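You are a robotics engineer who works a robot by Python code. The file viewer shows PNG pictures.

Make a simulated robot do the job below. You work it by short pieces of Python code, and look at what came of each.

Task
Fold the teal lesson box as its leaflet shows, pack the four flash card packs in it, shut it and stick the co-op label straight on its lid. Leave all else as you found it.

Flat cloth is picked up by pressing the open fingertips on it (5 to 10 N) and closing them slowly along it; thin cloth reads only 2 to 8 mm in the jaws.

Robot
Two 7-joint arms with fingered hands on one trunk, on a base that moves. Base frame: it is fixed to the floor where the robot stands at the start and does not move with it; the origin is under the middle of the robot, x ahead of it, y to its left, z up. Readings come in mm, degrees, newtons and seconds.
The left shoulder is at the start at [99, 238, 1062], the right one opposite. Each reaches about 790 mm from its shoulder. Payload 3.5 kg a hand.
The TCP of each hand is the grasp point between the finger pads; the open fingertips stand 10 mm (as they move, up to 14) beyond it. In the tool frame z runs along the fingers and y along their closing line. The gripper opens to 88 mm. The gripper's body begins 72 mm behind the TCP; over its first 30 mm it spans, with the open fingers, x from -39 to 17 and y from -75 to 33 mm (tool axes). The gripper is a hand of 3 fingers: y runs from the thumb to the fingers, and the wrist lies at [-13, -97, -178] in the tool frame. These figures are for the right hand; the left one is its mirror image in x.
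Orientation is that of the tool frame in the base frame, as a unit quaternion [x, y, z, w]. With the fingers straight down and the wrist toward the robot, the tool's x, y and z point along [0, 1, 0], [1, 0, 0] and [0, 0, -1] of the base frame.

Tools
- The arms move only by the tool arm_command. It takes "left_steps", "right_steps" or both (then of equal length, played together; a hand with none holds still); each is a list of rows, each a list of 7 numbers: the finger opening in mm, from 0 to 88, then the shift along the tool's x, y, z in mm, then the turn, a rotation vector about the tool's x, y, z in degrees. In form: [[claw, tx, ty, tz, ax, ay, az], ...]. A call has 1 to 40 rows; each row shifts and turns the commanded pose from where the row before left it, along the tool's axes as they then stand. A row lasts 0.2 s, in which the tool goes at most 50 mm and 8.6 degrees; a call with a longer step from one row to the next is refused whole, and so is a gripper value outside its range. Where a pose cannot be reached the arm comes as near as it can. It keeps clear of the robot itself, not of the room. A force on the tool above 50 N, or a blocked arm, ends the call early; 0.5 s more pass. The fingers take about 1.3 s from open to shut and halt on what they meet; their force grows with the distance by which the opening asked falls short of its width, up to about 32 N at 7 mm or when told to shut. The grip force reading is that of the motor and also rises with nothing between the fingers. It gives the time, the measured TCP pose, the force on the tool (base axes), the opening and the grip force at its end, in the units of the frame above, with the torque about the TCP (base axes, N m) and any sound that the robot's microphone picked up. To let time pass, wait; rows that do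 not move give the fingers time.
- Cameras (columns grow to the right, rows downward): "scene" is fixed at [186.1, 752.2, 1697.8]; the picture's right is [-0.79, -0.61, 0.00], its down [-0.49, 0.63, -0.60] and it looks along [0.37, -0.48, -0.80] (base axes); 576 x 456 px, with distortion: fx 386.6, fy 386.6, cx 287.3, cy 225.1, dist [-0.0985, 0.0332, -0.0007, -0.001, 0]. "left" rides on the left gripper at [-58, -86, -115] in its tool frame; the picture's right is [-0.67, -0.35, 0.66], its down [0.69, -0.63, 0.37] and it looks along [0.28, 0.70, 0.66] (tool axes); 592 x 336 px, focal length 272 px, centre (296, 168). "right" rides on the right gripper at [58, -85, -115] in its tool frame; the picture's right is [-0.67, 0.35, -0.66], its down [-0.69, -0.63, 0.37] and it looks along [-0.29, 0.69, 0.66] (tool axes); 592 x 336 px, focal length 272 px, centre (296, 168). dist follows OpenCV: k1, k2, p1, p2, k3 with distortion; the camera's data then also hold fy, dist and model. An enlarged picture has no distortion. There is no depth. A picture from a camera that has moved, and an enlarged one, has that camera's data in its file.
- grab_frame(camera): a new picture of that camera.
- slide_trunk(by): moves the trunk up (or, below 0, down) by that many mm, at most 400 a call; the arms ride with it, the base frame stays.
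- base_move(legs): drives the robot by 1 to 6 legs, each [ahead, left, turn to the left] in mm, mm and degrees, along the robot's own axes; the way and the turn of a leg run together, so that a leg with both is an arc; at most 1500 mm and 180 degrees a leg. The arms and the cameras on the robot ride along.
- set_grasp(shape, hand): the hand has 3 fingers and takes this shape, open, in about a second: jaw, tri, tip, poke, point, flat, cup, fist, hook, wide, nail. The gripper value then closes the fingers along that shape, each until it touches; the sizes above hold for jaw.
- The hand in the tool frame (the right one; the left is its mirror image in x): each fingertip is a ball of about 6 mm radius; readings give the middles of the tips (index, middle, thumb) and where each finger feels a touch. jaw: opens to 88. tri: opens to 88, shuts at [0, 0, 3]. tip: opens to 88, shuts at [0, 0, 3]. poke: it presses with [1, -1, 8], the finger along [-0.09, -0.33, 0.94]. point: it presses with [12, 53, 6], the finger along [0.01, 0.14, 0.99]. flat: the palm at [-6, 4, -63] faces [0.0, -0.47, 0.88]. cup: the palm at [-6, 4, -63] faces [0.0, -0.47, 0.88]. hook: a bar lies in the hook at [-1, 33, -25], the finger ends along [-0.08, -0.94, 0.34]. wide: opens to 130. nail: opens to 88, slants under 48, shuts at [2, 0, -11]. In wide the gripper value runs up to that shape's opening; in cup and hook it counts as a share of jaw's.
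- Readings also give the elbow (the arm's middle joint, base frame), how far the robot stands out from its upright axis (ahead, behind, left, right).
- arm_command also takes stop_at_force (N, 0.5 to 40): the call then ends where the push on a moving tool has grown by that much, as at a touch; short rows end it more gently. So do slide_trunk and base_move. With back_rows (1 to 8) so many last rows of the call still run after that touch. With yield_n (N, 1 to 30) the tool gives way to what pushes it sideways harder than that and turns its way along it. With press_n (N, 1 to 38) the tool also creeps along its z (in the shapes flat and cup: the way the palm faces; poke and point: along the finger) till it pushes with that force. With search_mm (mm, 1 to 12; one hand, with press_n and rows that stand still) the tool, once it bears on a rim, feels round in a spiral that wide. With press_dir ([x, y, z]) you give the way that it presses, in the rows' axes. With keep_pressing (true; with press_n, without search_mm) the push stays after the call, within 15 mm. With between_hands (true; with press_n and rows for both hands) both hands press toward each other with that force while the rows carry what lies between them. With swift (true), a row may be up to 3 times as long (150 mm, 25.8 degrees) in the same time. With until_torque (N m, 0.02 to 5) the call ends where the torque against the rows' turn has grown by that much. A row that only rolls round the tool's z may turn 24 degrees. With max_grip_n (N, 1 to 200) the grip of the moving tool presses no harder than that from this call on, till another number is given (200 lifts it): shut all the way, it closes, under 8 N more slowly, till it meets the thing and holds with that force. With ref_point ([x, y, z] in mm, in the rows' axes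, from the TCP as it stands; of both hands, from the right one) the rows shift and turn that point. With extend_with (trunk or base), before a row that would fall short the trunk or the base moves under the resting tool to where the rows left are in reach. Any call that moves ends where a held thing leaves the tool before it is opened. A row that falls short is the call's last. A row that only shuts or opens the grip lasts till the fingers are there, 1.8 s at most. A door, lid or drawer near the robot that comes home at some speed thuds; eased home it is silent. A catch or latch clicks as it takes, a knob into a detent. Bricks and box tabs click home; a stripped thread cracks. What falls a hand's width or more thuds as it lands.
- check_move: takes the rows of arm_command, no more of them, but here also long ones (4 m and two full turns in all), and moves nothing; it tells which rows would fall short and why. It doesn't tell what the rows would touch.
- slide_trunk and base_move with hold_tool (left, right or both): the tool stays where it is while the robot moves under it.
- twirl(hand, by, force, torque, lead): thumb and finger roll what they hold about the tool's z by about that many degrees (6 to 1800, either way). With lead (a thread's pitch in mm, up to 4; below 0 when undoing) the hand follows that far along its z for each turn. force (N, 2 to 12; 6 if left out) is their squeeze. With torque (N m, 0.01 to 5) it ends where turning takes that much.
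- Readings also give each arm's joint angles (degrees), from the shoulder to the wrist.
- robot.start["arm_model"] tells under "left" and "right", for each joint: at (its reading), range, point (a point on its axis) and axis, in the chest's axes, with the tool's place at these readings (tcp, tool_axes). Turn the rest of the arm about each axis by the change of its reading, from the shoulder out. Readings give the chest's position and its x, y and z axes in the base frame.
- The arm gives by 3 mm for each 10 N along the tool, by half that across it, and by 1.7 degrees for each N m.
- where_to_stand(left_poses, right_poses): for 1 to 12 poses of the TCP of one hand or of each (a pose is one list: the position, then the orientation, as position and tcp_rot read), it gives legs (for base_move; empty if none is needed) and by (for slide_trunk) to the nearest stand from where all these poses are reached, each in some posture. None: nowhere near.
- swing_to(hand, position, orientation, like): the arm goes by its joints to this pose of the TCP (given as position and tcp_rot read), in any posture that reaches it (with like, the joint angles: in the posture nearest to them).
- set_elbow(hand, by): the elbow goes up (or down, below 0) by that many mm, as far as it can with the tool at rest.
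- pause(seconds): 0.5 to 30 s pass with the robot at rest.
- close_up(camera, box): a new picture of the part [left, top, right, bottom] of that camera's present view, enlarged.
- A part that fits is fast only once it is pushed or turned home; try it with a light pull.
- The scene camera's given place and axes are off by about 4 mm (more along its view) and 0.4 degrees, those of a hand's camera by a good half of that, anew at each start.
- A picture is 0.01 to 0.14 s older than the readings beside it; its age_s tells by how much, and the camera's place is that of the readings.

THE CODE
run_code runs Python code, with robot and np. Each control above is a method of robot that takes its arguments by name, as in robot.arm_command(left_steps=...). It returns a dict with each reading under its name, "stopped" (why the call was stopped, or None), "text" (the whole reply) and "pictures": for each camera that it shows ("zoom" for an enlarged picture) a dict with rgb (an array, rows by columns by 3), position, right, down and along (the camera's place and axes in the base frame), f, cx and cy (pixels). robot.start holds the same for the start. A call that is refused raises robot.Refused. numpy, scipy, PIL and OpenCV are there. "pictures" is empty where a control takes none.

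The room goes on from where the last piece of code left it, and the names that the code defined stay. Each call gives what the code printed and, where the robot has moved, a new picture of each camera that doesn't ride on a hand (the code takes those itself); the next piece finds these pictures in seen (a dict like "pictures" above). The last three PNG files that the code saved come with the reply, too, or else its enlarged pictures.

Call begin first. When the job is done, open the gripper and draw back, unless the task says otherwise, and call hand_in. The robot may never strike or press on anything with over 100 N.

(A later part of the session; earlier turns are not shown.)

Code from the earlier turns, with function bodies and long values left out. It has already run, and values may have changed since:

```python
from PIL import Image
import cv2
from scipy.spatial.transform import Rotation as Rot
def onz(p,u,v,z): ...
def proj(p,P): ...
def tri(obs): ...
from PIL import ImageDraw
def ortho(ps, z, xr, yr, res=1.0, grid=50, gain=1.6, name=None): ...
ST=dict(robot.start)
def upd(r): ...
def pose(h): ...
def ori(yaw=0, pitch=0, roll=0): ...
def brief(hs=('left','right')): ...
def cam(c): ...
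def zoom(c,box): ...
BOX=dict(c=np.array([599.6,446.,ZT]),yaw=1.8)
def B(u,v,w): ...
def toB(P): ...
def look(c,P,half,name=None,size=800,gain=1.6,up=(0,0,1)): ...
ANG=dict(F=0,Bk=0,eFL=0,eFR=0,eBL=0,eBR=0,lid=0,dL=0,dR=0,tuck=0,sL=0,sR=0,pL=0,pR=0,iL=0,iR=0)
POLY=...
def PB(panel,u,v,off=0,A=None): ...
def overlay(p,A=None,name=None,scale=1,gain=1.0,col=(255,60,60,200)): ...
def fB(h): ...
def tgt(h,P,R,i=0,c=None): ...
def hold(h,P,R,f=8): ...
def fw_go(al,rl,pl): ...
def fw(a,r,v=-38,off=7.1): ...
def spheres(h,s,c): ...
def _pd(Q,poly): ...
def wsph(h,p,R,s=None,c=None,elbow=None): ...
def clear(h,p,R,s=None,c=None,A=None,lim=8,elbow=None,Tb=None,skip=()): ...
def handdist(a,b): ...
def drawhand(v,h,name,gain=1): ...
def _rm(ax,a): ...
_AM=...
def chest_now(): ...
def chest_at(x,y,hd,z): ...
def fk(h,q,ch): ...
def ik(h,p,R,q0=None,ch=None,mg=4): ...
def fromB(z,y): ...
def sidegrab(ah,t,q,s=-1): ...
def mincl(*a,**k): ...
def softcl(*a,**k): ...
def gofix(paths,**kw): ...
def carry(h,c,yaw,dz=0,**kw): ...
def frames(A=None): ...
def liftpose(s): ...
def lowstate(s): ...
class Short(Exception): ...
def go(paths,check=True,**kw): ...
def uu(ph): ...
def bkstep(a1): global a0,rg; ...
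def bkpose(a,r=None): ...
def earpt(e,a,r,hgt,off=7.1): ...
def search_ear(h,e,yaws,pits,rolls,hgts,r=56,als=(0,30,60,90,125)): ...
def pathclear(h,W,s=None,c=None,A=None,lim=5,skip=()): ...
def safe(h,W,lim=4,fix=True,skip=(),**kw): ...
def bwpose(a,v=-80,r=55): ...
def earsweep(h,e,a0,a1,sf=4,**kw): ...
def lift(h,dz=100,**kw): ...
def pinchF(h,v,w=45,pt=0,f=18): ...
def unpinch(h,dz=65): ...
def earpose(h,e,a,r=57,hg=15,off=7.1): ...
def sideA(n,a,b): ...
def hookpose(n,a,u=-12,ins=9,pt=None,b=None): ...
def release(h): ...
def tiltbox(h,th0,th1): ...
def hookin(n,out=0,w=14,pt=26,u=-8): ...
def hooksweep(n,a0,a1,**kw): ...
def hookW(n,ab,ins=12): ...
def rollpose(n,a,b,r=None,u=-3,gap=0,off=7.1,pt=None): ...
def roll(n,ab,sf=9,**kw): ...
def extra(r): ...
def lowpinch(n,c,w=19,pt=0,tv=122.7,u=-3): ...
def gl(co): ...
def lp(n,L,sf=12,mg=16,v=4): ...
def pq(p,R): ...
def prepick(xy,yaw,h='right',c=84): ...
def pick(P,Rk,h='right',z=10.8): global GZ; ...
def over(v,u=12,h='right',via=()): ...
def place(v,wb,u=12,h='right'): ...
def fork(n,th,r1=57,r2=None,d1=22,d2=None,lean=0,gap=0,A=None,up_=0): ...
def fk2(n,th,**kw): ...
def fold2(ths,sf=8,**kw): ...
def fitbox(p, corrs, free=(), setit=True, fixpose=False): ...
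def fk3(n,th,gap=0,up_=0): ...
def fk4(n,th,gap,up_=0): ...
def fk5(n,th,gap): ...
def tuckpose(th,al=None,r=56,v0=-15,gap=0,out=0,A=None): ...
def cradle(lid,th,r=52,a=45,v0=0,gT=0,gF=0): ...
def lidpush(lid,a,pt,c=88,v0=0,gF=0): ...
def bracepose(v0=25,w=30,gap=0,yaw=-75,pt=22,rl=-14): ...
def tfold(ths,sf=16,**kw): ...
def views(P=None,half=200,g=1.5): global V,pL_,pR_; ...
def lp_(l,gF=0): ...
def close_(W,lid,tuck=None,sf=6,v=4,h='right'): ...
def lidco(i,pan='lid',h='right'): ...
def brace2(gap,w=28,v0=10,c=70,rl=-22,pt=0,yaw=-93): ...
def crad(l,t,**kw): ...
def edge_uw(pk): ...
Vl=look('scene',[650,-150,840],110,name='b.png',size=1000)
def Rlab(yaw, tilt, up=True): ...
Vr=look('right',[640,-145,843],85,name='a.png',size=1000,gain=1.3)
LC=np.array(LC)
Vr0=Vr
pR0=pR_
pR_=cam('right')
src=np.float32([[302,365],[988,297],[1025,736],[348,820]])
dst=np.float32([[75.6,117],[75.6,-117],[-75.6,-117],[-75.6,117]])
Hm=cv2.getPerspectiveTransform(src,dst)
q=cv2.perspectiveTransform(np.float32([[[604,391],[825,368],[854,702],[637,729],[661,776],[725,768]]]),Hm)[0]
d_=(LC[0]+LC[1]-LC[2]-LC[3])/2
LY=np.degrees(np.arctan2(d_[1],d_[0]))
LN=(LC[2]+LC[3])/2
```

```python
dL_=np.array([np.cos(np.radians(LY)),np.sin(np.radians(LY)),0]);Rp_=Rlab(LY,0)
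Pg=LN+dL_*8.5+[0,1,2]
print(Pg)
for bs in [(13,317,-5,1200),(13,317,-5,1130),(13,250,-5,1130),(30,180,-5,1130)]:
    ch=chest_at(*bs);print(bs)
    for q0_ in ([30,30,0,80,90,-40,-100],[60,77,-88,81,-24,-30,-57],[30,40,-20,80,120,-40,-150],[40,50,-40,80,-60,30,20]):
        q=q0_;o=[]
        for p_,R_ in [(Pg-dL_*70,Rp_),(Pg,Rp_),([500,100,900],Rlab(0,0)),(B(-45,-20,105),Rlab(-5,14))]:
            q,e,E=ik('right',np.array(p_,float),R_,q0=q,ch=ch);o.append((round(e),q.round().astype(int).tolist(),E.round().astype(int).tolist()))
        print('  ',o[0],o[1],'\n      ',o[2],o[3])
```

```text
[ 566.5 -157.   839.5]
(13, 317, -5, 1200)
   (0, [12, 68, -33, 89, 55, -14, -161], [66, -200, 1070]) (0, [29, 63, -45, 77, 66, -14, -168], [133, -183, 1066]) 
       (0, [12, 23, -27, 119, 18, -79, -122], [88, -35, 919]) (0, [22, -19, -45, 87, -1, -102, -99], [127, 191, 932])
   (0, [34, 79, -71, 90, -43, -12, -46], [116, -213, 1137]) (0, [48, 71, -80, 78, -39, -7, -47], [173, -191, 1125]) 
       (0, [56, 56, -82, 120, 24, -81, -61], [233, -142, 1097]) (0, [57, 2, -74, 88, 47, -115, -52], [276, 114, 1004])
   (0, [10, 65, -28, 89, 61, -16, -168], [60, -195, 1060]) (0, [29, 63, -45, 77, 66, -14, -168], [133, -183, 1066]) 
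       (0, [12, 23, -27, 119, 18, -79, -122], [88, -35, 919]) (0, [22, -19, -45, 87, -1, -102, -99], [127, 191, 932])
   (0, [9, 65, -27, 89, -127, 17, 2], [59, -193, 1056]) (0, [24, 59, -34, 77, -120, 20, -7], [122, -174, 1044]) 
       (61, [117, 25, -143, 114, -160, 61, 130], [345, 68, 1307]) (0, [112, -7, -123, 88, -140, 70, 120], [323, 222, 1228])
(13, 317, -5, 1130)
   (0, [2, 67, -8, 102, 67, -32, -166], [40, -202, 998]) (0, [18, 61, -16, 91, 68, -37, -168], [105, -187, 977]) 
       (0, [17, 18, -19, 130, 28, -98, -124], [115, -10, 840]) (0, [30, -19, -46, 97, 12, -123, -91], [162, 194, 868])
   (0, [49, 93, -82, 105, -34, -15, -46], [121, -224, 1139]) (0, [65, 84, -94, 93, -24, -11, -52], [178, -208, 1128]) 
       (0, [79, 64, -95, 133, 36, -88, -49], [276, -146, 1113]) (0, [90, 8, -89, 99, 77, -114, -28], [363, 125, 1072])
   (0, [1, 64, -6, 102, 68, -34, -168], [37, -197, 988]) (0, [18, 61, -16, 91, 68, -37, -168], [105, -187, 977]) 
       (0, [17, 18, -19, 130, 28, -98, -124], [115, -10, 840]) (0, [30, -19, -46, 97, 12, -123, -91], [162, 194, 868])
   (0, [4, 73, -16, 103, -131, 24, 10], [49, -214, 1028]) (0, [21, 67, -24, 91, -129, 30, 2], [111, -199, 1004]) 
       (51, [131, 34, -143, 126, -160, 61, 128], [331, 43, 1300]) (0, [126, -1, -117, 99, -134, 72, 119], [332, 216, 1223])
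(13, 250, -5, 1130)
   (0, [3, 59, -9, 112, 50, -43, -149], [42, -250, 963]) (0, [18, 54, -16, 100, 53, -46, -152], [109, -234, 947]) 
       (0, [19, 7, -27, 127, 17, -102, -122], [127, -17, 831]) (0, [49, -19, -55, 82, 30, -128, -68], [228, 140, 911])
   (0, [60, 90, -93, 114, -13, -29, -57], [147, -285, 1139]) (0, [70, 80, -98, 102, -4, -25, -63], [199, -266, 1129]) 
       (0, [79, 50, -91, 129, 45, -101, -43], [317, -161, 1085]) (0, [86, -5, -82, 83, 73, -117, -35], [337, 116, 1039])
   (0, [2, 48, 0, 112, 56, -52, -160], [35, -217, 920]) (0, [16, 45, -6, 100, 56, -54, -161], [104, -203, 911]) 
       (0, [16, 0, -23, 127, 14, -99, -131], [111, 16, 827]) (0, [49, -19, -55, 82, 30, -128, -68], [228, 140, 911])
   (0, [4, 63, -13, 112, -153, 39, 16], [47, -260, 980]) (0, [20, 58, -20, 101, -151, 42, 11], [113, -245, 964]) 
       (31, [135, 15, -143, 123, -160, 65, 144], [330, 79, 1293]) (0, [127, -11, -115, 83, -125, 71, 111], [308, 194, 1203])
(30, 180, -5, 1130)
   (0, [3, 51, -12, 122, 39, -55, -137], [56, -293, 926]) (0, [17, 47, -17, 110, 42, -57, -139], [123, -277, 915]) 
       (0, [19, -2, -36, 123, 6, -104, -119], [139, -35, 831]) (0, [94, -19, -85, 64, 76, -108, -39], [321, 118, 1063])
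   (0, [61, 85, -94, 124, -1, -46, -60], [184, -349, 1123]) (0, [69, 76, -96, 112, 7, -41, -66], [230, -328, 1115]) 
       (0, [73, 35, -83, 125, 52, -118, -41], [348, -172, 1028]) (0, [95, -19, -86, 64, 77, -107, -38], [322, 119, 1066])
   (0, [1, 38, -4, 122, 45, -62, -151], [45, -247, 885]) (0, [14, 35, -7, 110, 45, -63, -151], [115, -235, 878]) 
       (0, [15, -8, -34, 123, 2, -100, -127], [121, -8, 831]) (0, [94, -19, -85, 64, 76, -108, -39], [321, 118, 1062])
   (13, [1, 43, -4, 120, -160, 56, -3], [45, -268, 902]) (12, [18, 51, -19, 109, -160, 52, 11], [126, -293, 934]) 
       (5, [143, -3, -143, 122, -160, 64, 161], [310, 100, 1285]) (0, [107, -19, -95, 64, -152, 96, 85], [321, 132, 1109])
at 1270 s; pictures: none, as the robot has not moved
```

```python
print(brief(['left','right']) if True else '')
print(BOX, ANG)
```

```text
left [487.9 607.  952.9] y [0.23, -0.96, 0.17] z [0.04, -0.17, -0.99] F [-0.2, -0.9, 0.4] w 71.0 g 0.0 J [23, 69, -15, 96, 134, -81, -38] E [194, 815, 1100]
right [640.1 -89.6 925.7] y [0.96, -0.26, 0.14] z [0.13, -0.04, -0.99] F [0.0, 0.0, -0.2] w 79.4 g 0.0 J [73, 62, -82, 74, 63, -46, 75] E [256, -145, 1188]
None
{'c': array([506.1, 390. , 760.3]), 'yaw': np.float64(-4.831784632785382)} {'F': 88, 'Bk': 90.5, 'eFL': 90, 'eFR': 90, 'eBL': 90, 'eBR': 90, 'lid': 90.5, 'dL': 97.6579970729543, 'dR': 95.18620663568407, 'tuck': 90, 'sL': 90, 'sR': 90, 'pL': 90.0, 'pR': 90.0, 'iL': 90.0, 'iR': 90.0, 'tilt': 0, 'lift': 0, 'du': 0}
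at 1270 s; pictures: none, as the robot has not moved
```

```python
S_=cam('scene');Image.fromarray(S_['rgb']).resize((1152,912),Image.LANCZOS).save('a.png')
v=look('scene',[860,50,880],250,name='b.png',size=1100)
pR_=cam('right');Image.fromarray(pR_['rgb']).resize((1184,672),Image.LANCZOS).save('c.png')
```

```text
at 1275 s; pictures: a.png, b.png, c.png
```

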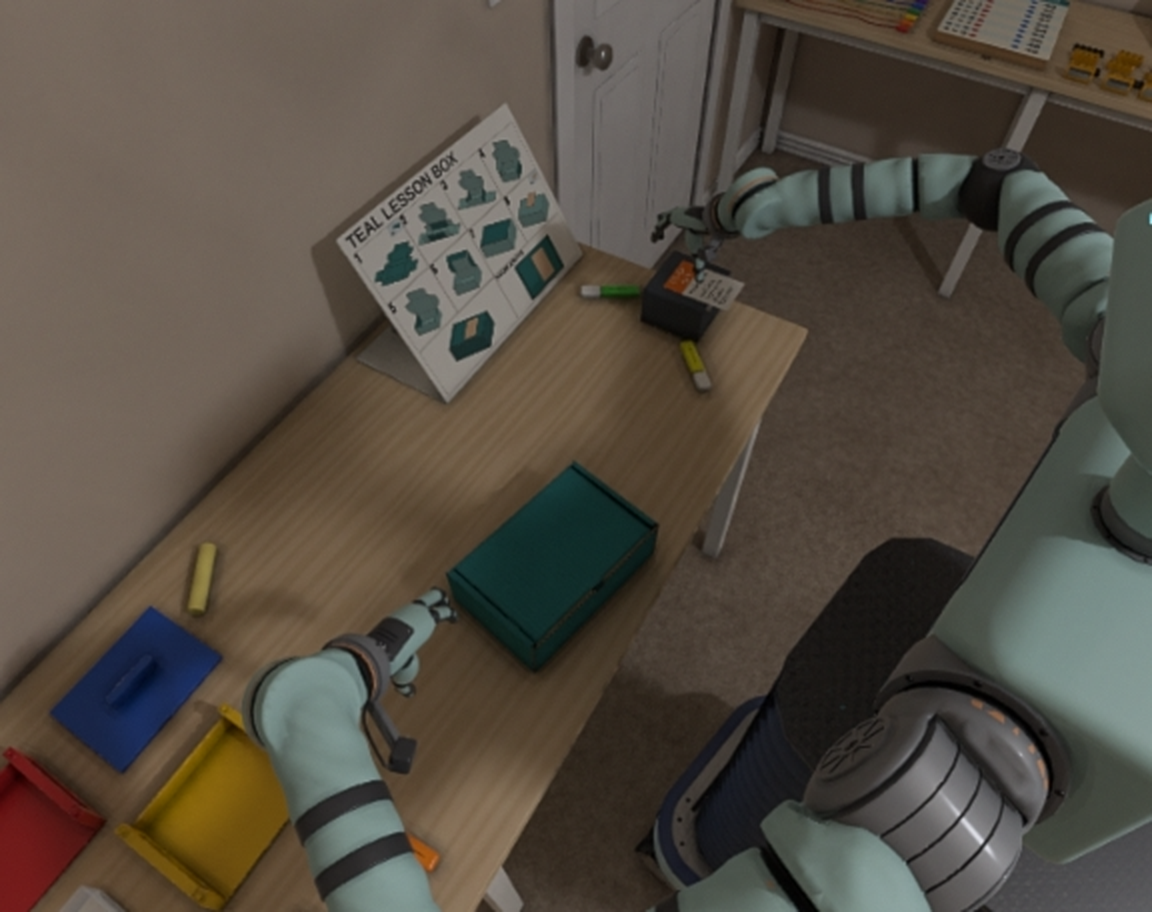

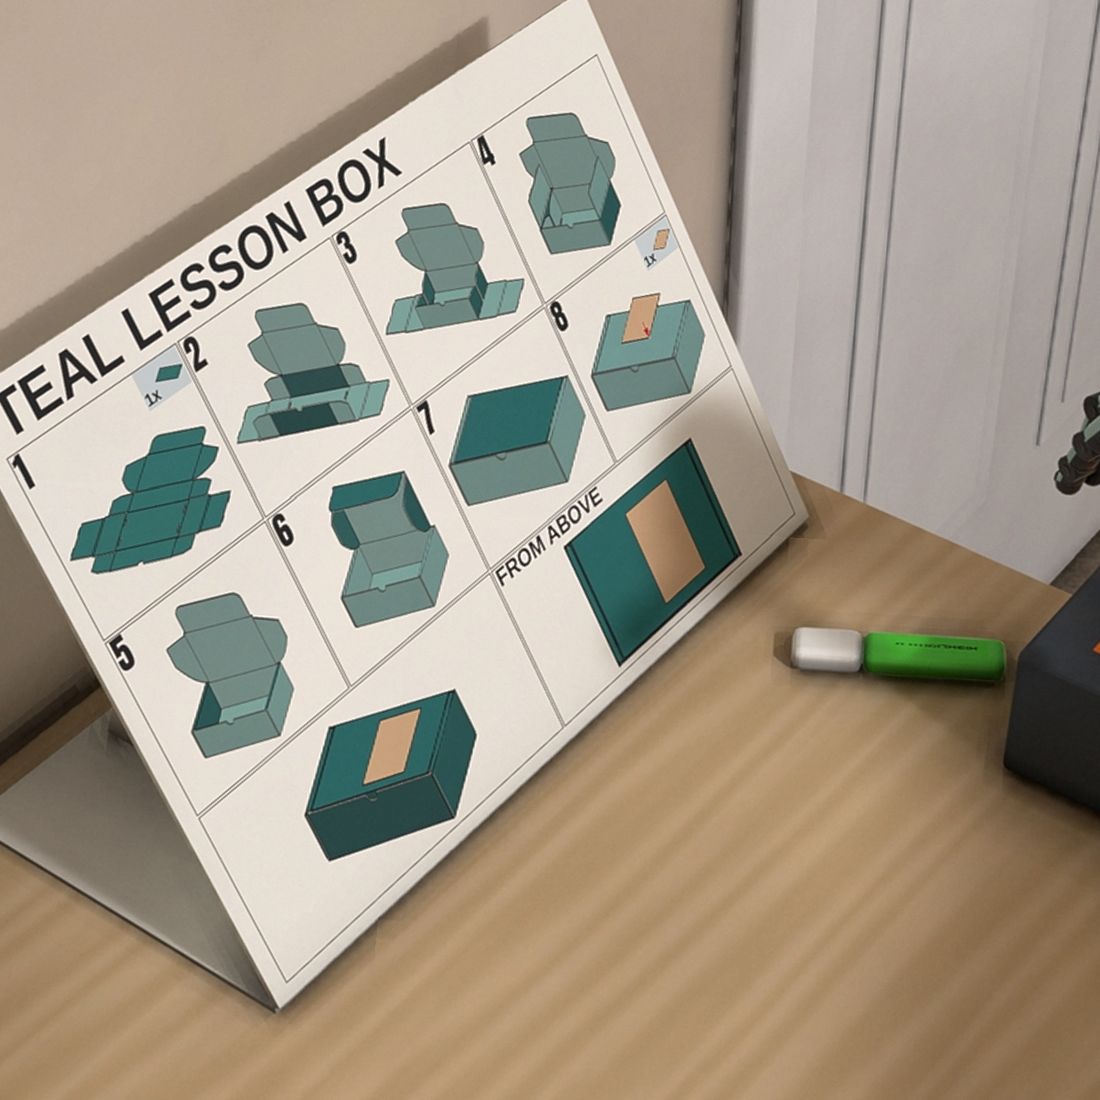

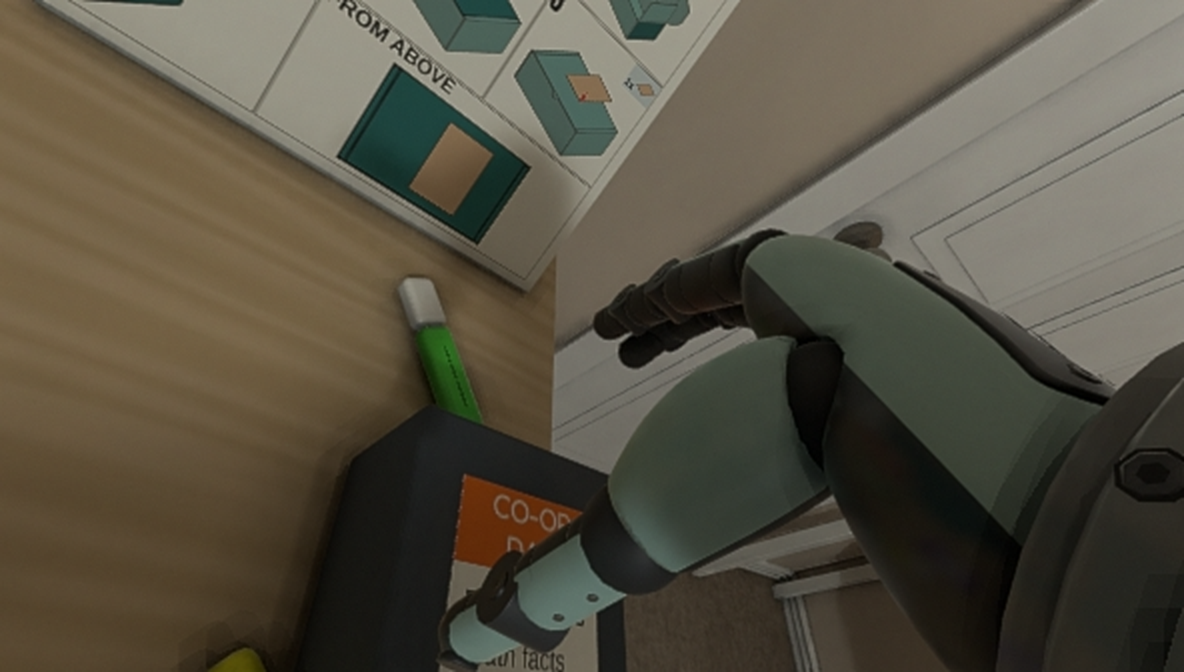

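```python
Vb=look('scene',B(0,-35,60),170,size=1100,gain=2.2);Image.fromarray(Vb['rgb']).save('a.png');overlay(Vb,None,'b.png')
pL_=cam('left'); overlay(pL_,None,'c.png',2,gain=2.0)
print(POLY['lid'], PB('lid',300,0,0) if False else '')
for k in ['lid','F','Bk','sL','sR']: print(k,np.array(POLY[k]).round(1).tolist())
```

```text
[(150.9, -105.3), (296.1, -105.3), (296.1, 105.3), (150.9, 105.3)] 
lid [[150.9, -105.3], [296.1, -105.3], [296.1, 105.3], [150.9, 105.3]]
F [[-74.2, -113.3], [-150.6, -113.3], [-150.6, -11.0], [-143.0, -7.0], [-141.0, 0.0], [-143.0, 7.0], [-150.6, 11.0], [-150.6, 113.3], [-74.2, 113.3]]
Bk [[74.2, -113.3], [150.9, -113.3], [150.9, 113.3], [74.2, 113.3]]
sL [[-75.3, 115.6], [75.3, 115.6], [75.3, 193.8], [-75.3, 193.8]]
sR [[-75.3, -115.6], [75.3, -115.6], [75.3, -193.8], [-75.3, -193.8]]
at 1279 s; pictures: a.png, b.png, c.png
```

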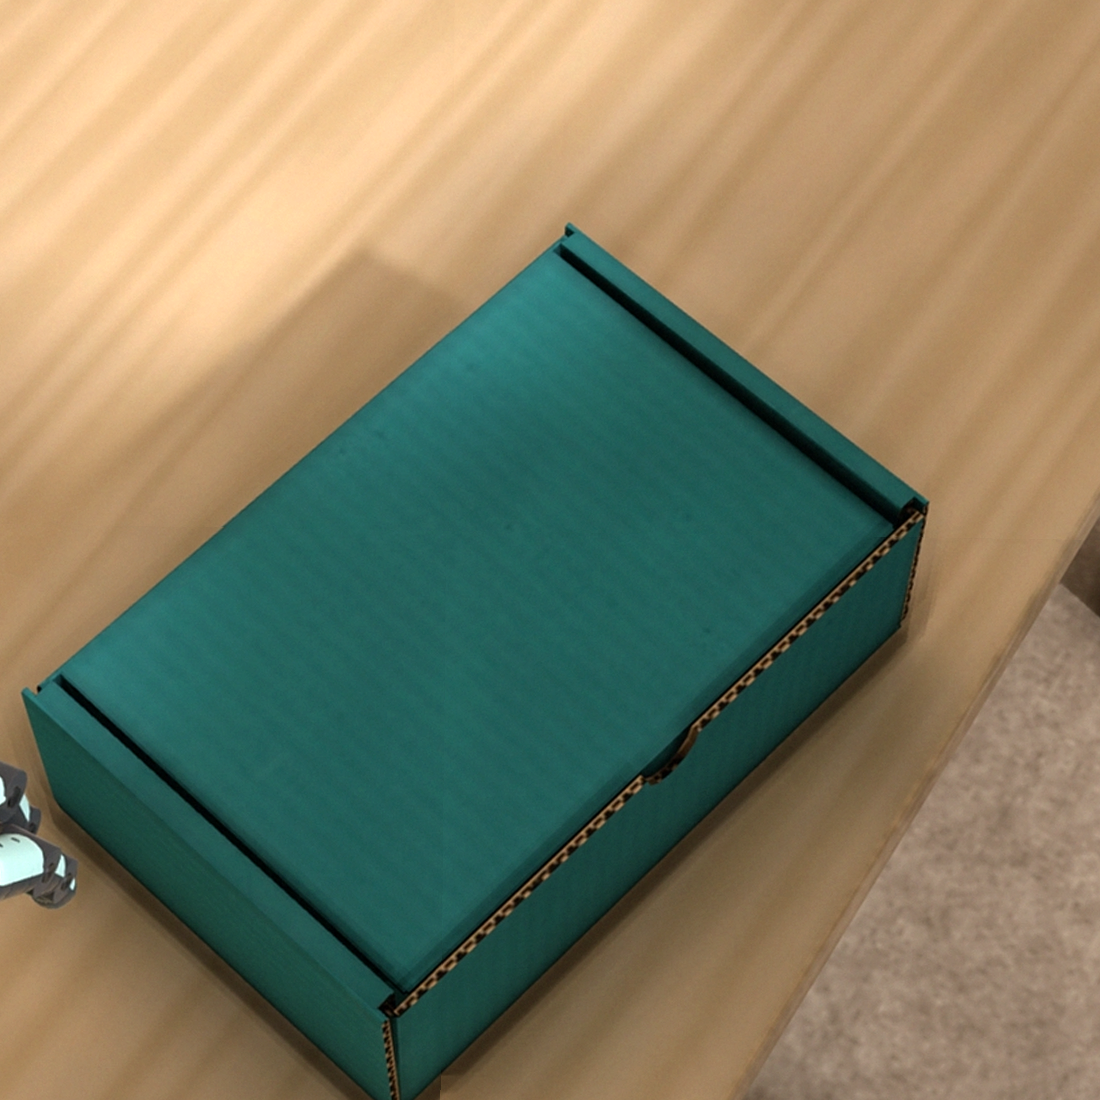

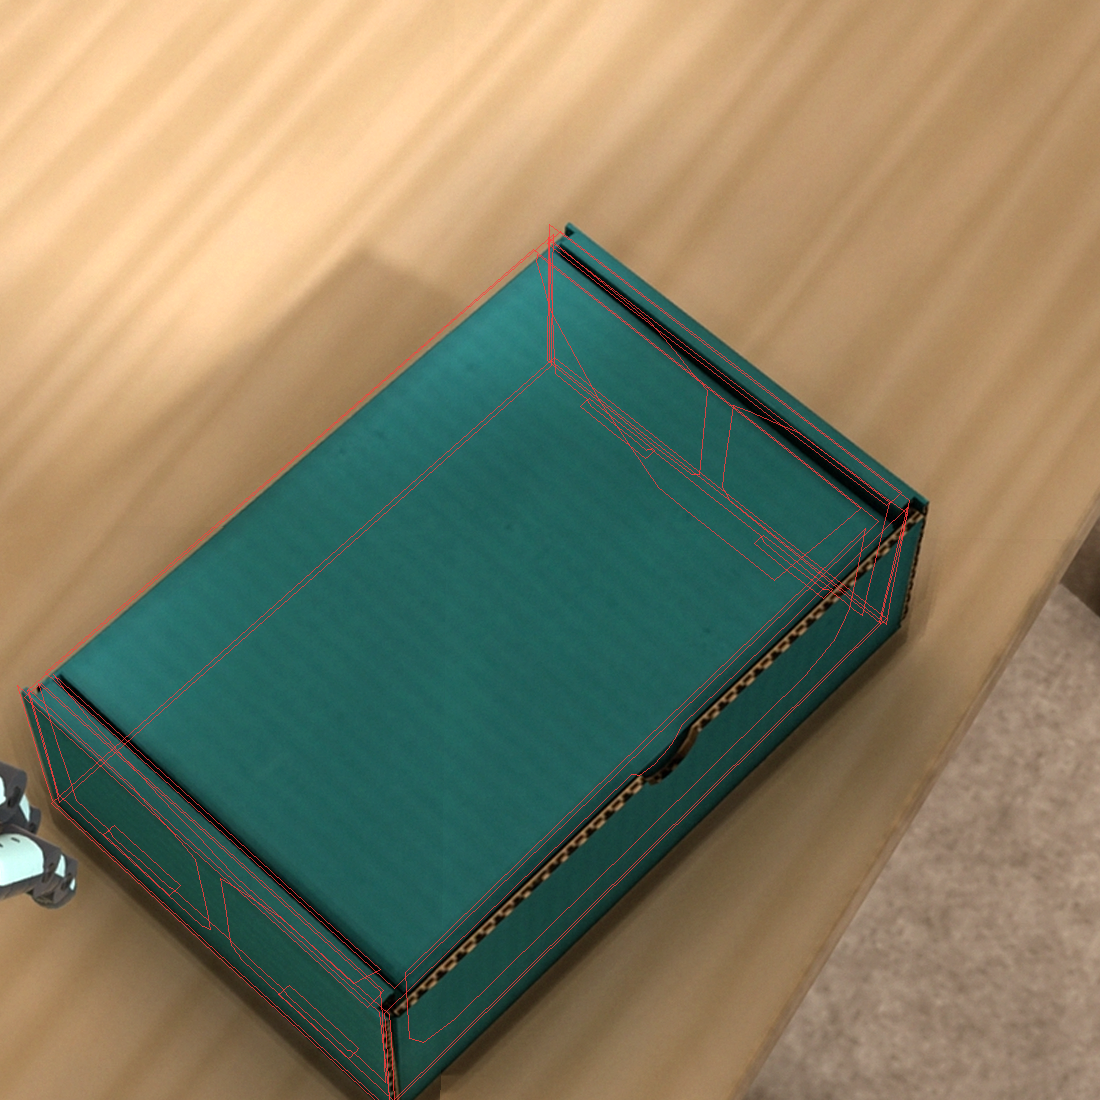

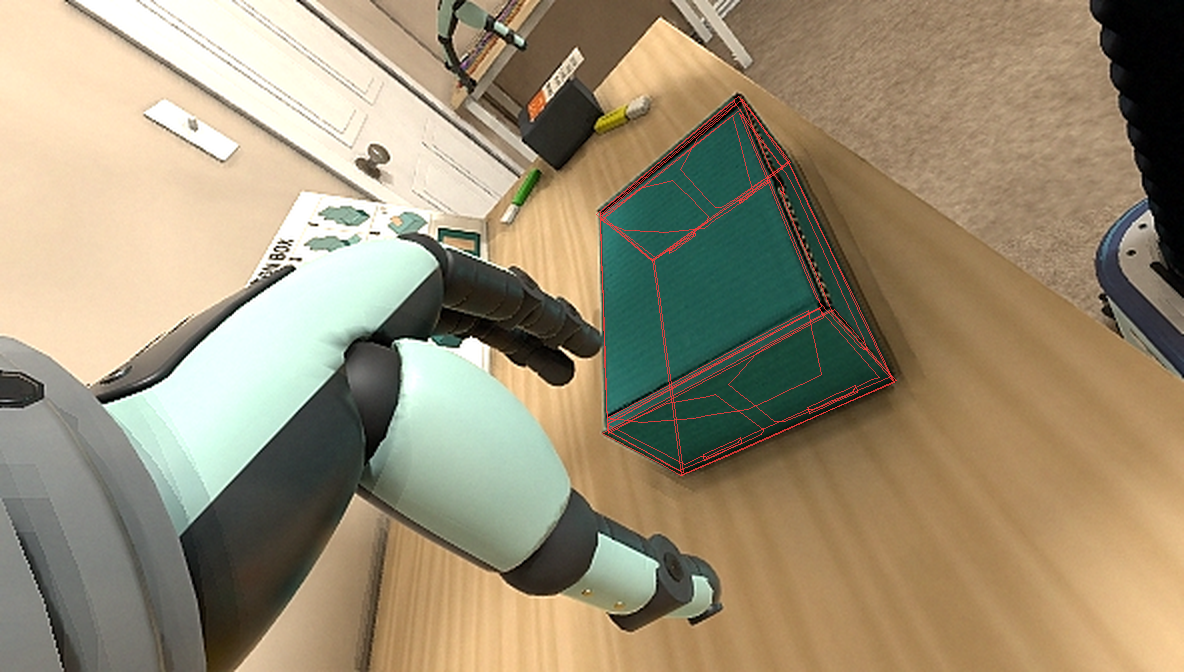

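```python
pts={'LB':(22,689),'LF':(381,1015),'RF':(928,502),'RB':(568,222)}
C={k:onz(Vb,*p,839.5) for k,p in pts.items()}
for k in C: print(k,C[k],toB(C[k]))
cc=np.mean(list(C.values()),0);print('centre',cc)
for a,b in (('LF','LB'),('RF','RB'),('RF','LF'),('RB','LB')):
    d=C[b]-C[a];print(a,b,np.linalg.norm(d).round(1),np.degrees(np.arctan2(d[1],d[0])).round(2))
def zooms(c,Ps,n=2,mg=8):
    full=cam(c);H,W=full['rgb'].shape[:2];uv=proj(full,np.array(Ps));lo=np.clip(uv.min(0)-mg,0,[W-8,H-8]);hi=np.clip(uv.max(0)+mg,8,[W,H]);ps=[full]
    for i in range(n):
        for j in range(n):
            a=lo+(hi-lo)*np.array([i,j])/n-3;b=lo+(hi-lo)*np.array([i+1,j+1])/n+3
            ps.append(zoom(c,[max(a[0],0),max(a[1],0),min(b[0],W),min(b[1],H)]))
    return ps
def topv(ps,z,c,yaw,hu,hv,res=0.3,gain=2.0,name=None,rects=(),grid=0):
    # rotated ortho: up=+u, left=+v
    us=np.arange(hu,-hu,-res);vs=np.arange(hv,-hv,-res);Vv,U=np.meshgrid(vs,us);Rz=Rot.from_euler('z',yaw,degrees=True)
    P=Rz.apply(np.stack([U.ravel(),Vv.ravel(),0*U.ravel()],1))+[c[0],c[1],0];P[:,2]=z(P) if callable(z) else z
    out=np.zeros(U.shape+(3,),np.uint8)
    for p in ([ps] if isinstance(ps,dict) else ps):
        uv=proj(p,P).astype(np.float32);Z=(P-np.array(p['position']))@np.array(p['along']);uv[Z<=0]=-1000
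        mu=uv[:,0].reshape(U.shape);mv_=uv[:,1].reshape(U.shape);rgb=np.asarray(p['rgb']).astype(np.uint8)
        im=cv2.remap(rgb,mu,mv_,cv2.INTER_CUBIC);ok=(mu>=1)&(mv_>=1)&(mu<rgb.shape[1]-2)&(mv_<rgb.shape[0]-2);out[ok]=im[ok]
    raw=out.copy();im=Image.fromarray(np.clip(out.astype(float)*gain,0,255).astype(np.uint8));d=ImageDraw.Draw(im,'RGBA')
    for (u0,u1,v0,v1) in rects: d.rectangle([(hv-v1)/res,(hu-u1)/res,(hv-v0)/res,(hu-u0)/res],outline=(255,40,40,200))
    if grid:
        for u in np.arange(-(hu//grid)*grid,hu,grid): d.line([(0,(hu-u)/res),(im.width,(hu-u)/res)],fill=(255,255,0,50));d.text((2,(hu-u)/res-11),str(int(u)),fill=(255,255,0,255))
        for v in np.arange(-(hv//grid)*grid,hv,grid): d.line([((hv-v)/res,0),((hv-v)/res,im.height)],fill=(255,255,0,50));d.text(((hv-v)/res+2,2),str(int(v)),fill=(255,255,0,255))
    if name: im.save(name)
    return raw
cs=[B(u,v,79) for u in(-90,90) for v in (-130,130)]
PS=zooms('scene',cs);PL=zooms('left',cs)
topv(PS,839.5,BOX['c'],BOX['yaw'],100,145,name='a.png',rects=[(-75.3,75.3,-117,117)],grid=20)
topv(PL,839.5,BOX['c'],BOX['yaw'],100,145,name='b.png',rects=[(-75.3,75.3,-117,117)],grid=20);
```

```text
LB [588.8 497.9 839.5] [ 73.3 114.4  79.2]
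LF [439.9 510.9 839.5] [-76.2 114.8  79.2]
RF [416.5 279.  839.5] [ -80.  -118.2   79.2]
RB [567.4 265.  839.5] [  71.6 -119.4   79.2]
centre [503.1 388.2 839.5]
LF LB 149.5 -4.99
RF RB 151.5 -5.3
RF LF 233.1 84.25
RB LB 233.9 84.74
at 1281 s; pictures: a.png, b.png
```

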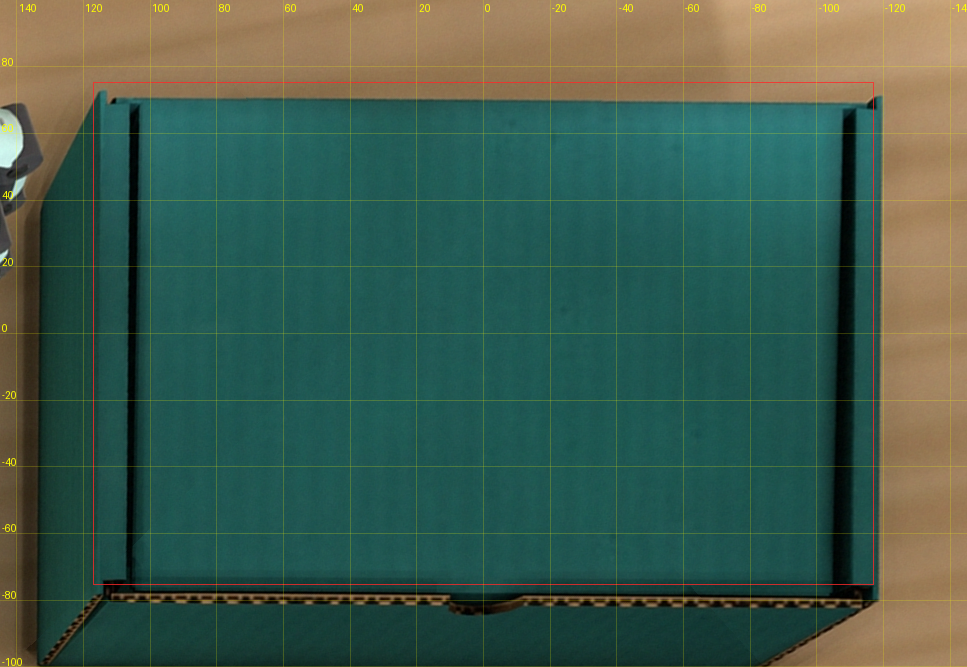

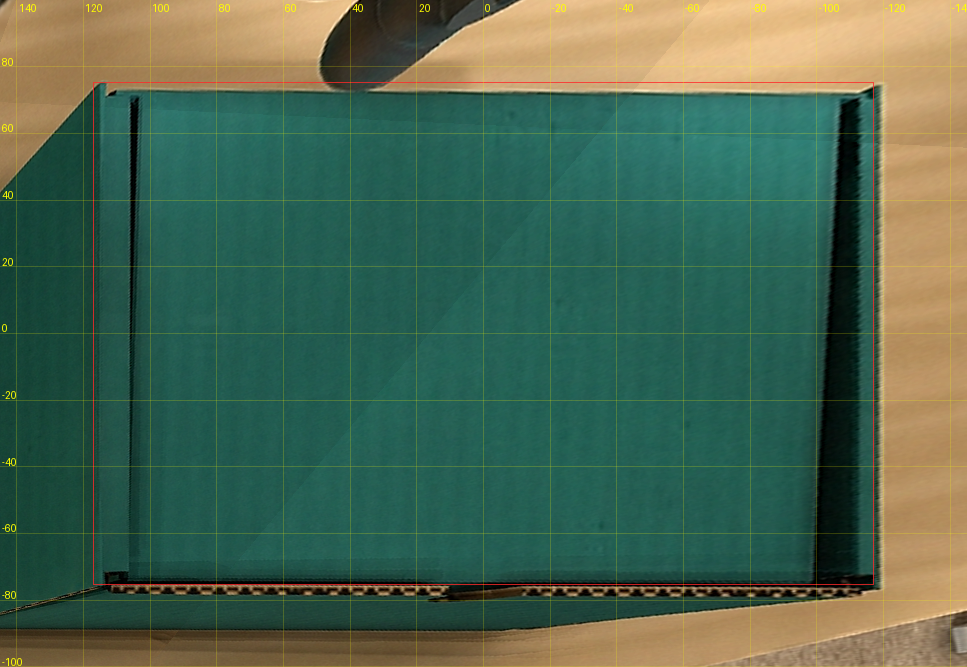

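```python
cnew=B(-2,-1.7,0);BOX['c']=np.array([cnew[0],cnew[1],BOX['c'][2]]);BOX['yaw']=-5.2;print(BOX)
print(_AM['right']['rg'])
print({k:ST[k] for k in ST if 'base' in k or 'chest' in k})
for (bx,by,hd,cz) in [(13,317,-4.9,1200),(13,250,-5,1130),(13,200,-5,1130),(20,170,-5,1100),(0,150,-5,1130),(0,150,-5,1170)]:
    ch=chest_at(bx,by,hd,cz);q=[60,90,-93,114,-13,-29,-57];print((bx,by,hd,cz))
    for nm,p,R in [('pre',Pg-110*dL_+[0,0,60],Rp_),('app',Pg-70*dL_,Rp_),('pick',Pg,Rp_),('lift',Pg-40*dL_+[0,0,60],Rp_),('mid',np.array([500,100,900.]),Rlab(0,5)),('pl',B(-45,-20,105),Rlab(-5,14))]:
        q,e,E=ik('right',p,R,q,ch);print('  ',nm,q.round(),round(e,1),E.round())
```

```text
{'c': array([504. , 388.5, 760.3]), 'yaw': -5.2}
[[ -66.  170.]
 [ -23.  147.]
 [-147.  147.]
 [   2.  144.]
 [-164.  164.]
 [-164.  164.]
 [-172.  172.]]
{'chest position': [13.7, 317.7, 1201.0], 'chest axes': [[0.9924, -0.0849, -0.0888], [0.0852, 0.9964, -0.0002], [0.0884, -0.0074, 0.9961]]}
(13, 317, -4.9, 1200)
   pre [ 42.  94. -81. 106. -45. -17. -35.] 0.0 [  92. -225. 1210.]
   app [ 40.  80. -79.  91. -51. -15. -34.] 0.0 [ 128. -213. 1148.]
   pick [ 50.  71. -84.  78. -48.  -9. -36.] 0.0 [ 178. -190. 1131.]
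   lift [ 59.  85. -94.  95. -37. -13. -40.] 0.0 [ 148. -211. 1199.]
   mid [  73.   57. -100.  121.   31.  -78.  -51.] 0.0 [ 272. -128. 1158.]
   pl [  74.    5.  -90.   89.   61. -107.  -38.] 0.0 [ 324.  121. 1076.]
(13, 250, -5, 1130)
   pre [ 63. 103. -93. 127.  -7. -27. -63.] 0.0 [  96. -288. 1190.]
   app [ 59.  90. -91. 114. -12. -29. -59.] 0.0 [ 145. -285. 1137.]
   pick [ 69.  80. -97. 102.  -3. -25. -65.] 0.0 [ 197. -267. 1126.]
   lift [  77.   93. -101.  116.    6.  -26.  -72.] 0.0 [ 152. -280. 1176.]
   mid [ 89.  50. -98. 129.  51. -95. -41.] 0.0 [ 328. -151. 1127.]
   pl [  94.   -4.  -89.   84.   79. -110.  -32.] 0.0 [ 346.  123. 1076.]
(13, 200, -5, 1130)
   pre [ 66.  99. -95. 133.   3. -40. -66.] 0.0 [ 119. -337. 1177.]
   app [ 62.  85. -93. 120.  -2. -40. -62.] 0.0 [ 166. -329. 1126.]
   pick [ 70.  76. -96. 107.   6. -35. -67.] 0.0 [ 214. -307. 1117.]
   lift [ 76.  88. -98. 121.  13. -37. -72.] 0.0 [ 172. -325. 1164.]
   mid [  89.   41.  -95.  124.   57. -102.  -38.] 0.0 [ 350. -157. 1110.]
   pl [  93.  -14.  -85.   69.   75. -109.  -39.] 0.0 [ 318.  117. 1061.]
(20, 170, -5, 1100)
   pre [  9.  89. -20. 140.  34. -52. -96.] 0.4 [  82. -377. 1073.]
   app [  18.   74.  -31.  128.   29.  -51. -105.] 0.0 [ 106. -360.  997.]
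   pick [  32.   67.  -37.  116.   37.  -52. -113.] 0.0 [ 162. -340.  975.]
   lift [  29.   79.  -32.  129.   44.  -57. -106.] 0.0 [ 137. -365. 1030.]
   mid [  44.   13.  -45.  125.   43. -134.  -79.] 0.0 [ 253. -111.  849.]
   pl [  99.  -19.  -81.   64.   79. -112.  -38.] 0.1 [ 321.  114. 1045.]
(0, 150, -5, 1130)
   pre [ 70.  90. -95. 135.  13. -52. -66.] 0.0 [ 147. -380. 1157.]
   app [ 66.  78. -95. 121.   6. -50. -63.] 0.0 [ 187. -364. 1110.]
   pick [ 73.  70. -96. 108.  13. -43. -68.] 0.0 [ 230. -338. 1105.]
   lift [ 78.  81. -96. 123.  20. -48. -70.] 0.0 [ 195. -361. 1150.]
   mid [  91.   31.  -93.  115.   61. -103.  -38.] 0.0 [ 352. -159. 1105.]
   pl [102. -19. -90.  58.  79. -93. -46.] 19.2 [ 292.   97. 1092.]
(0, 150, -5, 1170)
   pre [ 64.  83. -96. 128.   6. -51. -62.] 0.0 [ 153. -373. 1170.]
   app [ 60.  71. -96. 112.   0. -47. -60.] 0.0 [ 187. -351. 1123.]
   pick [ 67.  63. -97.  98.   6. -40. -64.] 0.0 [ 230. -322. 1120.]
   lift [ 72.  74. -98. 115.  13. -46. -66.] 0.0 [ 199. -350. 1167.]
   mid [  79.   28.  -91.  109.   52. -100.  -45.] 0.0 [ 326. -162. 1097.]
   pl [ 90. -19. -90.  56.  68. -88. -51.] 30.4 [ 279.   84. 1098.]
at 1281 s; pictures: none, as the robot has not moved
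```

```python
pr,Rr=pose('right');pl,Rl=pose('left')
r=go({'right':[(pr+[0,0,60],Rr,60),(np.array([520,-60,1060.]),Rr,40)],'left':[(pl+[0,30,50],Rl,70),(pl+[0,70,90],Rl,70)]})
r=upd(robot.base_move(legs=[[0,-72,0]]));print(r['text'][:900])
r=upd(robot.slide_trunk(by=-65));brief(('left','right'));print(chest_now())
```

```text
right [ 518.9  -61.2 1060.9] y [0.96, -0.26, 0.14] z [0.13, -0.04, -0.99] F [0.3, -0.7, 0.3] w 39.3 g 0.0 J [82, 88, -78, 115, 74, -68, 90] E [165, -198, 1273]
left [ 487.5  676.9 1040.8] y [0.23, -0.96, 0.17] z [0.04, -0.17, -0.99] F [1.0, -0.8, 0.1] w 71.0 g 0.1 J [25, 80, -10, 88, 151, -94, -37] E [183, 832, 1162]
time_s: 1287.3
left_position: [481.1, 601.9, 1043.9]
left_tcp_rot: [0.99, 0.116, 0.011, 0.084]
left_force: [0.2, -0.5, -0.6]
left_moment: [0.01, -0.02, -0.02]
left_gripper_width: 71.0
left_grasp_force: 0.0
left_shape: jaw
left_fingertips: [[-5.1, 41.0, 4.1], [8.3, 41.4, 4.8], [-0.3, -42.3, 2.1]]
left_joint angles: [24.9, 79.9, -9.5, 88.1, 151.3, -93.8, -37.4]
left_elbow: [179.4, 760.1, 1158.3]
right_position: [512.7, -135.0, 1060.8]
right_tcp_rot: [0.792, 0.606, 0.043, 0.057]
right_force: [0.9, -0.1, 0.2]
right_moment: [-0.03, -0.03, 0.02]
right_gripper_width: 39.3
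right_grasp_force: 0.1
right_shape: jaw
right_fingertips: [[5.4, 27.0, 3.9], [-9.2, 25.5, 4.3], [0.3, -27.0, 3.2]]
right_joint angles: [81.9, 87.6, -78.4, 114.7, 73.6, -67.7, 89.7]
right_elbow: [154.2, -270.4, 1274.0]
trunk travel left (down, up): [-279.0, 176.0]
robot x, y, heading: [7.4, 244.0, -4.9]
stands out: [584.0, 250.
left [481.9 604.7 977.1] y [0.23, -0.96, 0.17] z [0.04, -0.17, -0.99] F [-0.7, 0.0, 0.5] w 71.0 g 0.0 J [19, 81, 2, 93, 152, -94, -35] E [183, 764, 1089]
right [ 512.9 -133.6  996.9] y [0.96, -0.26, 0.14] z [0.14, -0.04, -0.99] F [-0.1, -0.3, -0.1] w 39.3 g 0.0 J [65, 89, -51, 120, 77, -78, 89] E [159, -283, 1171]
(array([  29.1,  244.7, 1133.8]), array([[ 1. ,  0.1,  0.2],
       [-0.1,  1. , -0. ],
       [-0.2, -0. ,  1. ]]))
at 1289 s; pictures: scene
```

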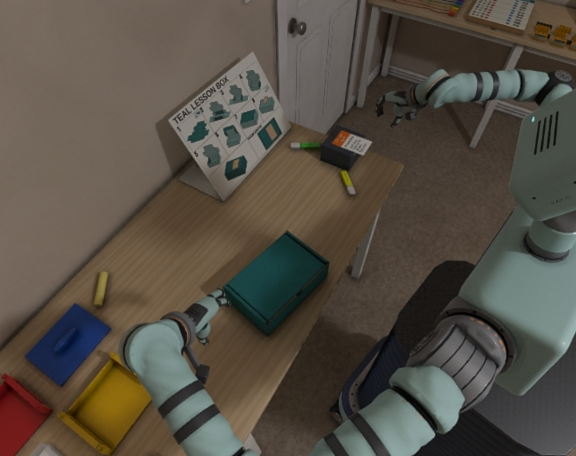

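```python
ch=chest_now();q0=np.array(ST['right_joint angles'])
Ppre=Pg-80*dL_+[0,0,110]
q1,e,E=ik('right',Ppre,Rp_,[63,103,-93,127,-7,-27,-63],ch);print(Ppre,q1.round(),e,E)
for t in np.linspace(0,1,11):
    p,Rm,E=fk('right',q0*(1-t)+q1*t,ch);nm,W,r_=wsph('right',p,Rot.from_matrix(Rm),'jaw',40)
    print(round(t,1),p.round(),'minz',(W[:,2]-r_).min().round(),'maxx',(W[:,0]+r_).max().round(),'miny',(W[:,1]-r_).min().round(),E.round())
```

```text
[ 487.2 -167.5  949.5] [ 75. 104. -95. 126.  18. -26. -84.] 0.025019888665105773 [  97.4 -288.4 1206.3]
0.0 [ 509. -132.  999.] minz 987.0 maxx 547.0 miny -159.0 [ 157. -282. 1171.]
0.1 [ 508. -146.  990.] minz 978.0 maxx 550.0 miny -163.0 [ 153. -283. 1175.]
0.2 [ 508. -161.  983.] minz 972.0 maxx 549.0 miny -174.0 [ 148. -284. 1179.]
0.3 [ 508. -174.  978.] minz 966.0 maxx 546.0 miny -194.0 [ 142. -284. 1184.]
0.4 [ 510. -186.  975.] minz 958.0 maxx 543.0 miny -210.0 [ 137. -285. 1187.]
0.5 [ 511. -193.  973.] minz 952.0 maxx 539.0 miny -220.0 [ 131. -286. 1191.]
0.6 [ 511. -197.  971.] minz 946.0 maxx 536.0 miny -223.0 [ 125. -287. 1195.]
0.7 [ 510. -196.  969.] minz 940.0 maxx 530.0 miny -245.0 [ 118. -287. 1198.]
0.8 [ 507. -190.  965.] minz 929.0 maxx 521.0 miny -261.0 [ 112. -288. 1201.]
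0.9 [ 499. -180.  958.] minz 915.0 maxx 510.0 miny -268.0 [ 105. -288. 1204.]
1.0 [ 487. -168.  949.] minz 903.0 maxx 496.0 miny -265.0 [  97. -288. 1206.]
at 1289 s; pictures: none, as the robot has not moved
```

```python
r=upd(robot.swing_to(hand='right',position=list(map(float,Ppre)),orientation=list(map(float,Rp_.as_quat())),like=list(map(float,q1))));print(r['stopped']);brief(('right',))
pR_=cam('right');Image.fromarray(np.clip(pR_['rgb']*1.8,0,255).astype(np.uint8)).resize((1184,672),Image.LANCZOS).save('a.png')
Lc=np.mean([[665.7,-107.2],[674.2,-181.2],[562.8,-196.5],[553.4,-121.7]],0);LCc=np.array([*Lc,838.]);print(LCc)
csL=[LCc+[a,b,0] for a in(-75,75) for b in (-55,55)]
PR1=zooms('right',csL);PS1=zooms('scene',csL,n=1)
topv(PR1,838,LCc,LY,80,60,res=0.2,name='b.png',rects=[(-57,57,-38,38)],grid=20);topv(PS1,838,LCc,LY,80,60,res=0.2,name='c.png',rects=[(-57,57,-38,38)],grid=20,gain=1.5);
```

```text
None
right [ 487.5 -167.9  948.6] y [-0.01, 0.0, -1.0] z [0.99, 0.13, -0.0] F [-0.1, 0.6, -1.0] w 39.3 g 0.1 J [64, 103, -84, 125, 20, -26, -86] E [94, -292, 1204]
[ 614.  -151.7  838. ]
at 1292 s; pictures: scene, a.png, b.png, c.png
```

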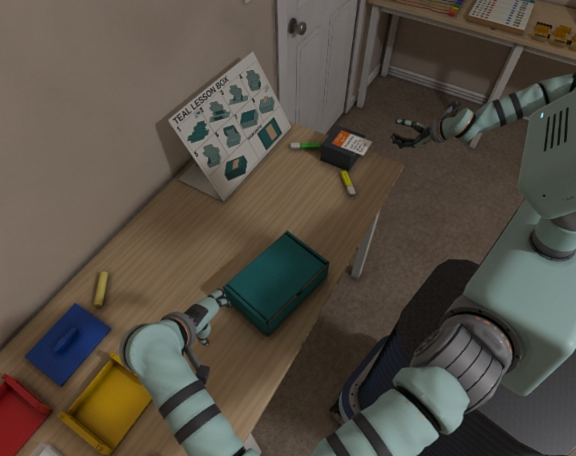

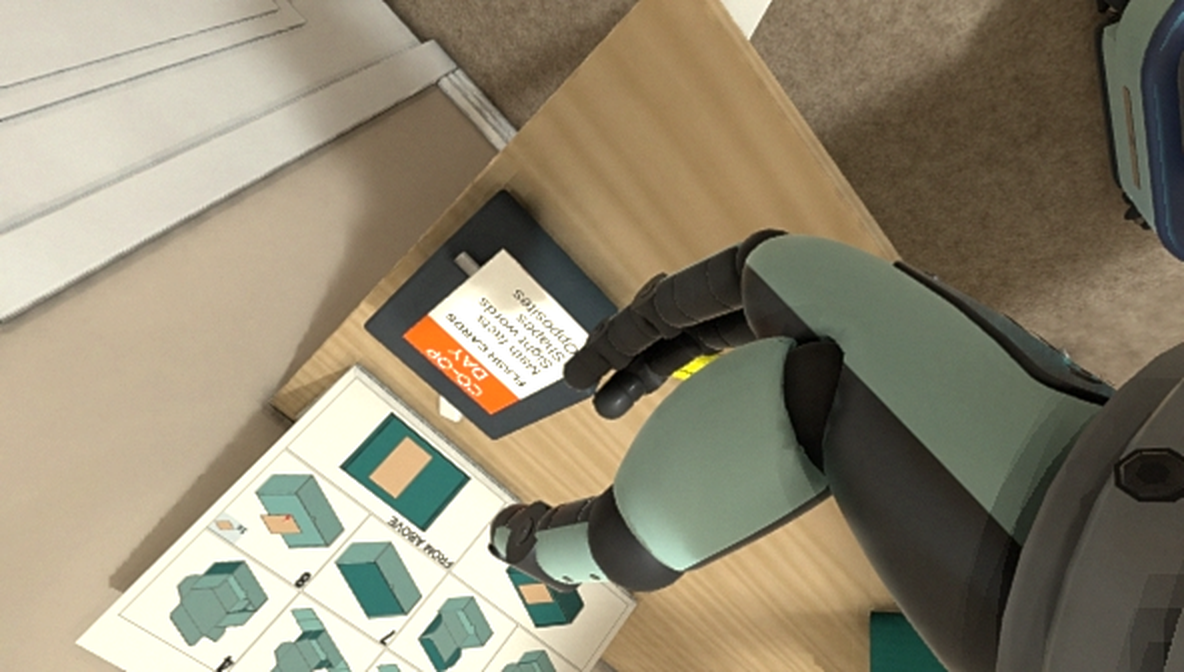

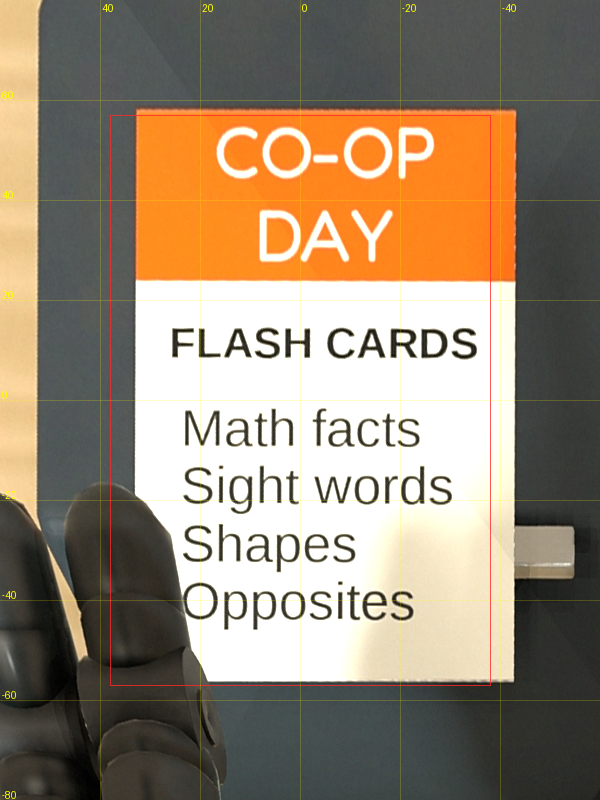

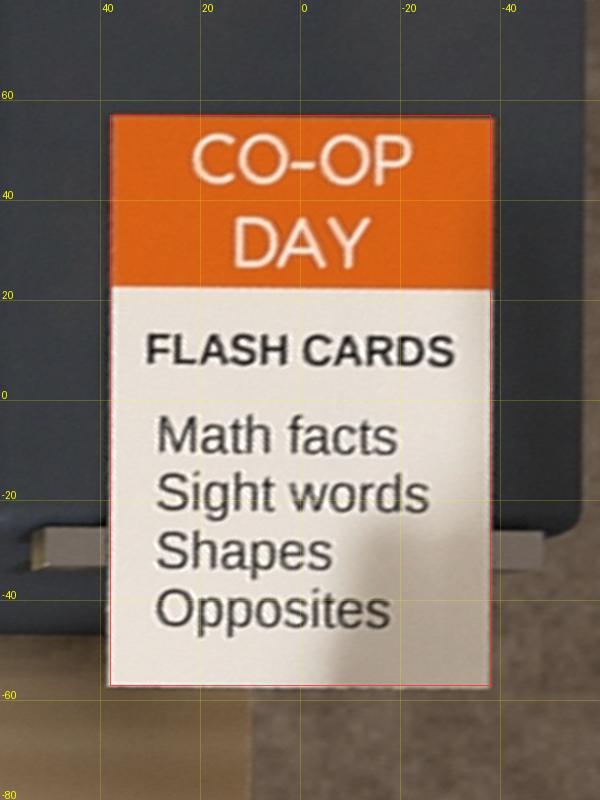

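```python
def LB_(u,v,z): return np.array([*(LCc[:2]+Rot.from_euler('z',LY,degrees=True).apply([u,v,0])[:2]),z])
r=go({'right':[(LB_(-125,-1,900),Rp_,40),(LB_(-110,-1,838),Rp_,40)]},v=15)
r=go({'right':[(LB_(-80,-1,838),Rp_,40)]},v=8,stop_at_force=3)
pR_=cam('right');Image.fromarray(np.clip(pR_['rgb']*1.3,0,255).astype(np.uint8)).resize((1184,672),Image.LANCZOS).save('a.png')
PR2=zooms('right',csL)
topv(PR2,838,LCc,LY,90,60,res=0.2,name='b.png',rects=[(-57,57,-38,38)],grid=20,gain=1.2)
v=look('scene',LB_(-60,0,830),90,name='c.png',size=900)
```

```text
right [ 505.1 -165.8  838.9] y [0.0, 0.0, -1.0] z [0.99, 0.13, 0.01] F [0.7, -0.6, -0.8] w 39.3 g 0.1 J [47, 86, -78, 111, -5, -27, -70] E [135, -289, 1119]
right [ 535.1 -164.2  837.5] y [0.0, -0.0, -1.0] z [0.99, 0.13, 0.0] F [0.8, -0.2, 0.5] w 39.3 g 0.1 J [52, 82, -80, 105, -1, -26, -74] E [157, -282, 1117]
at 1296 s; pictures: scene, a.png, b.png, c.png
```

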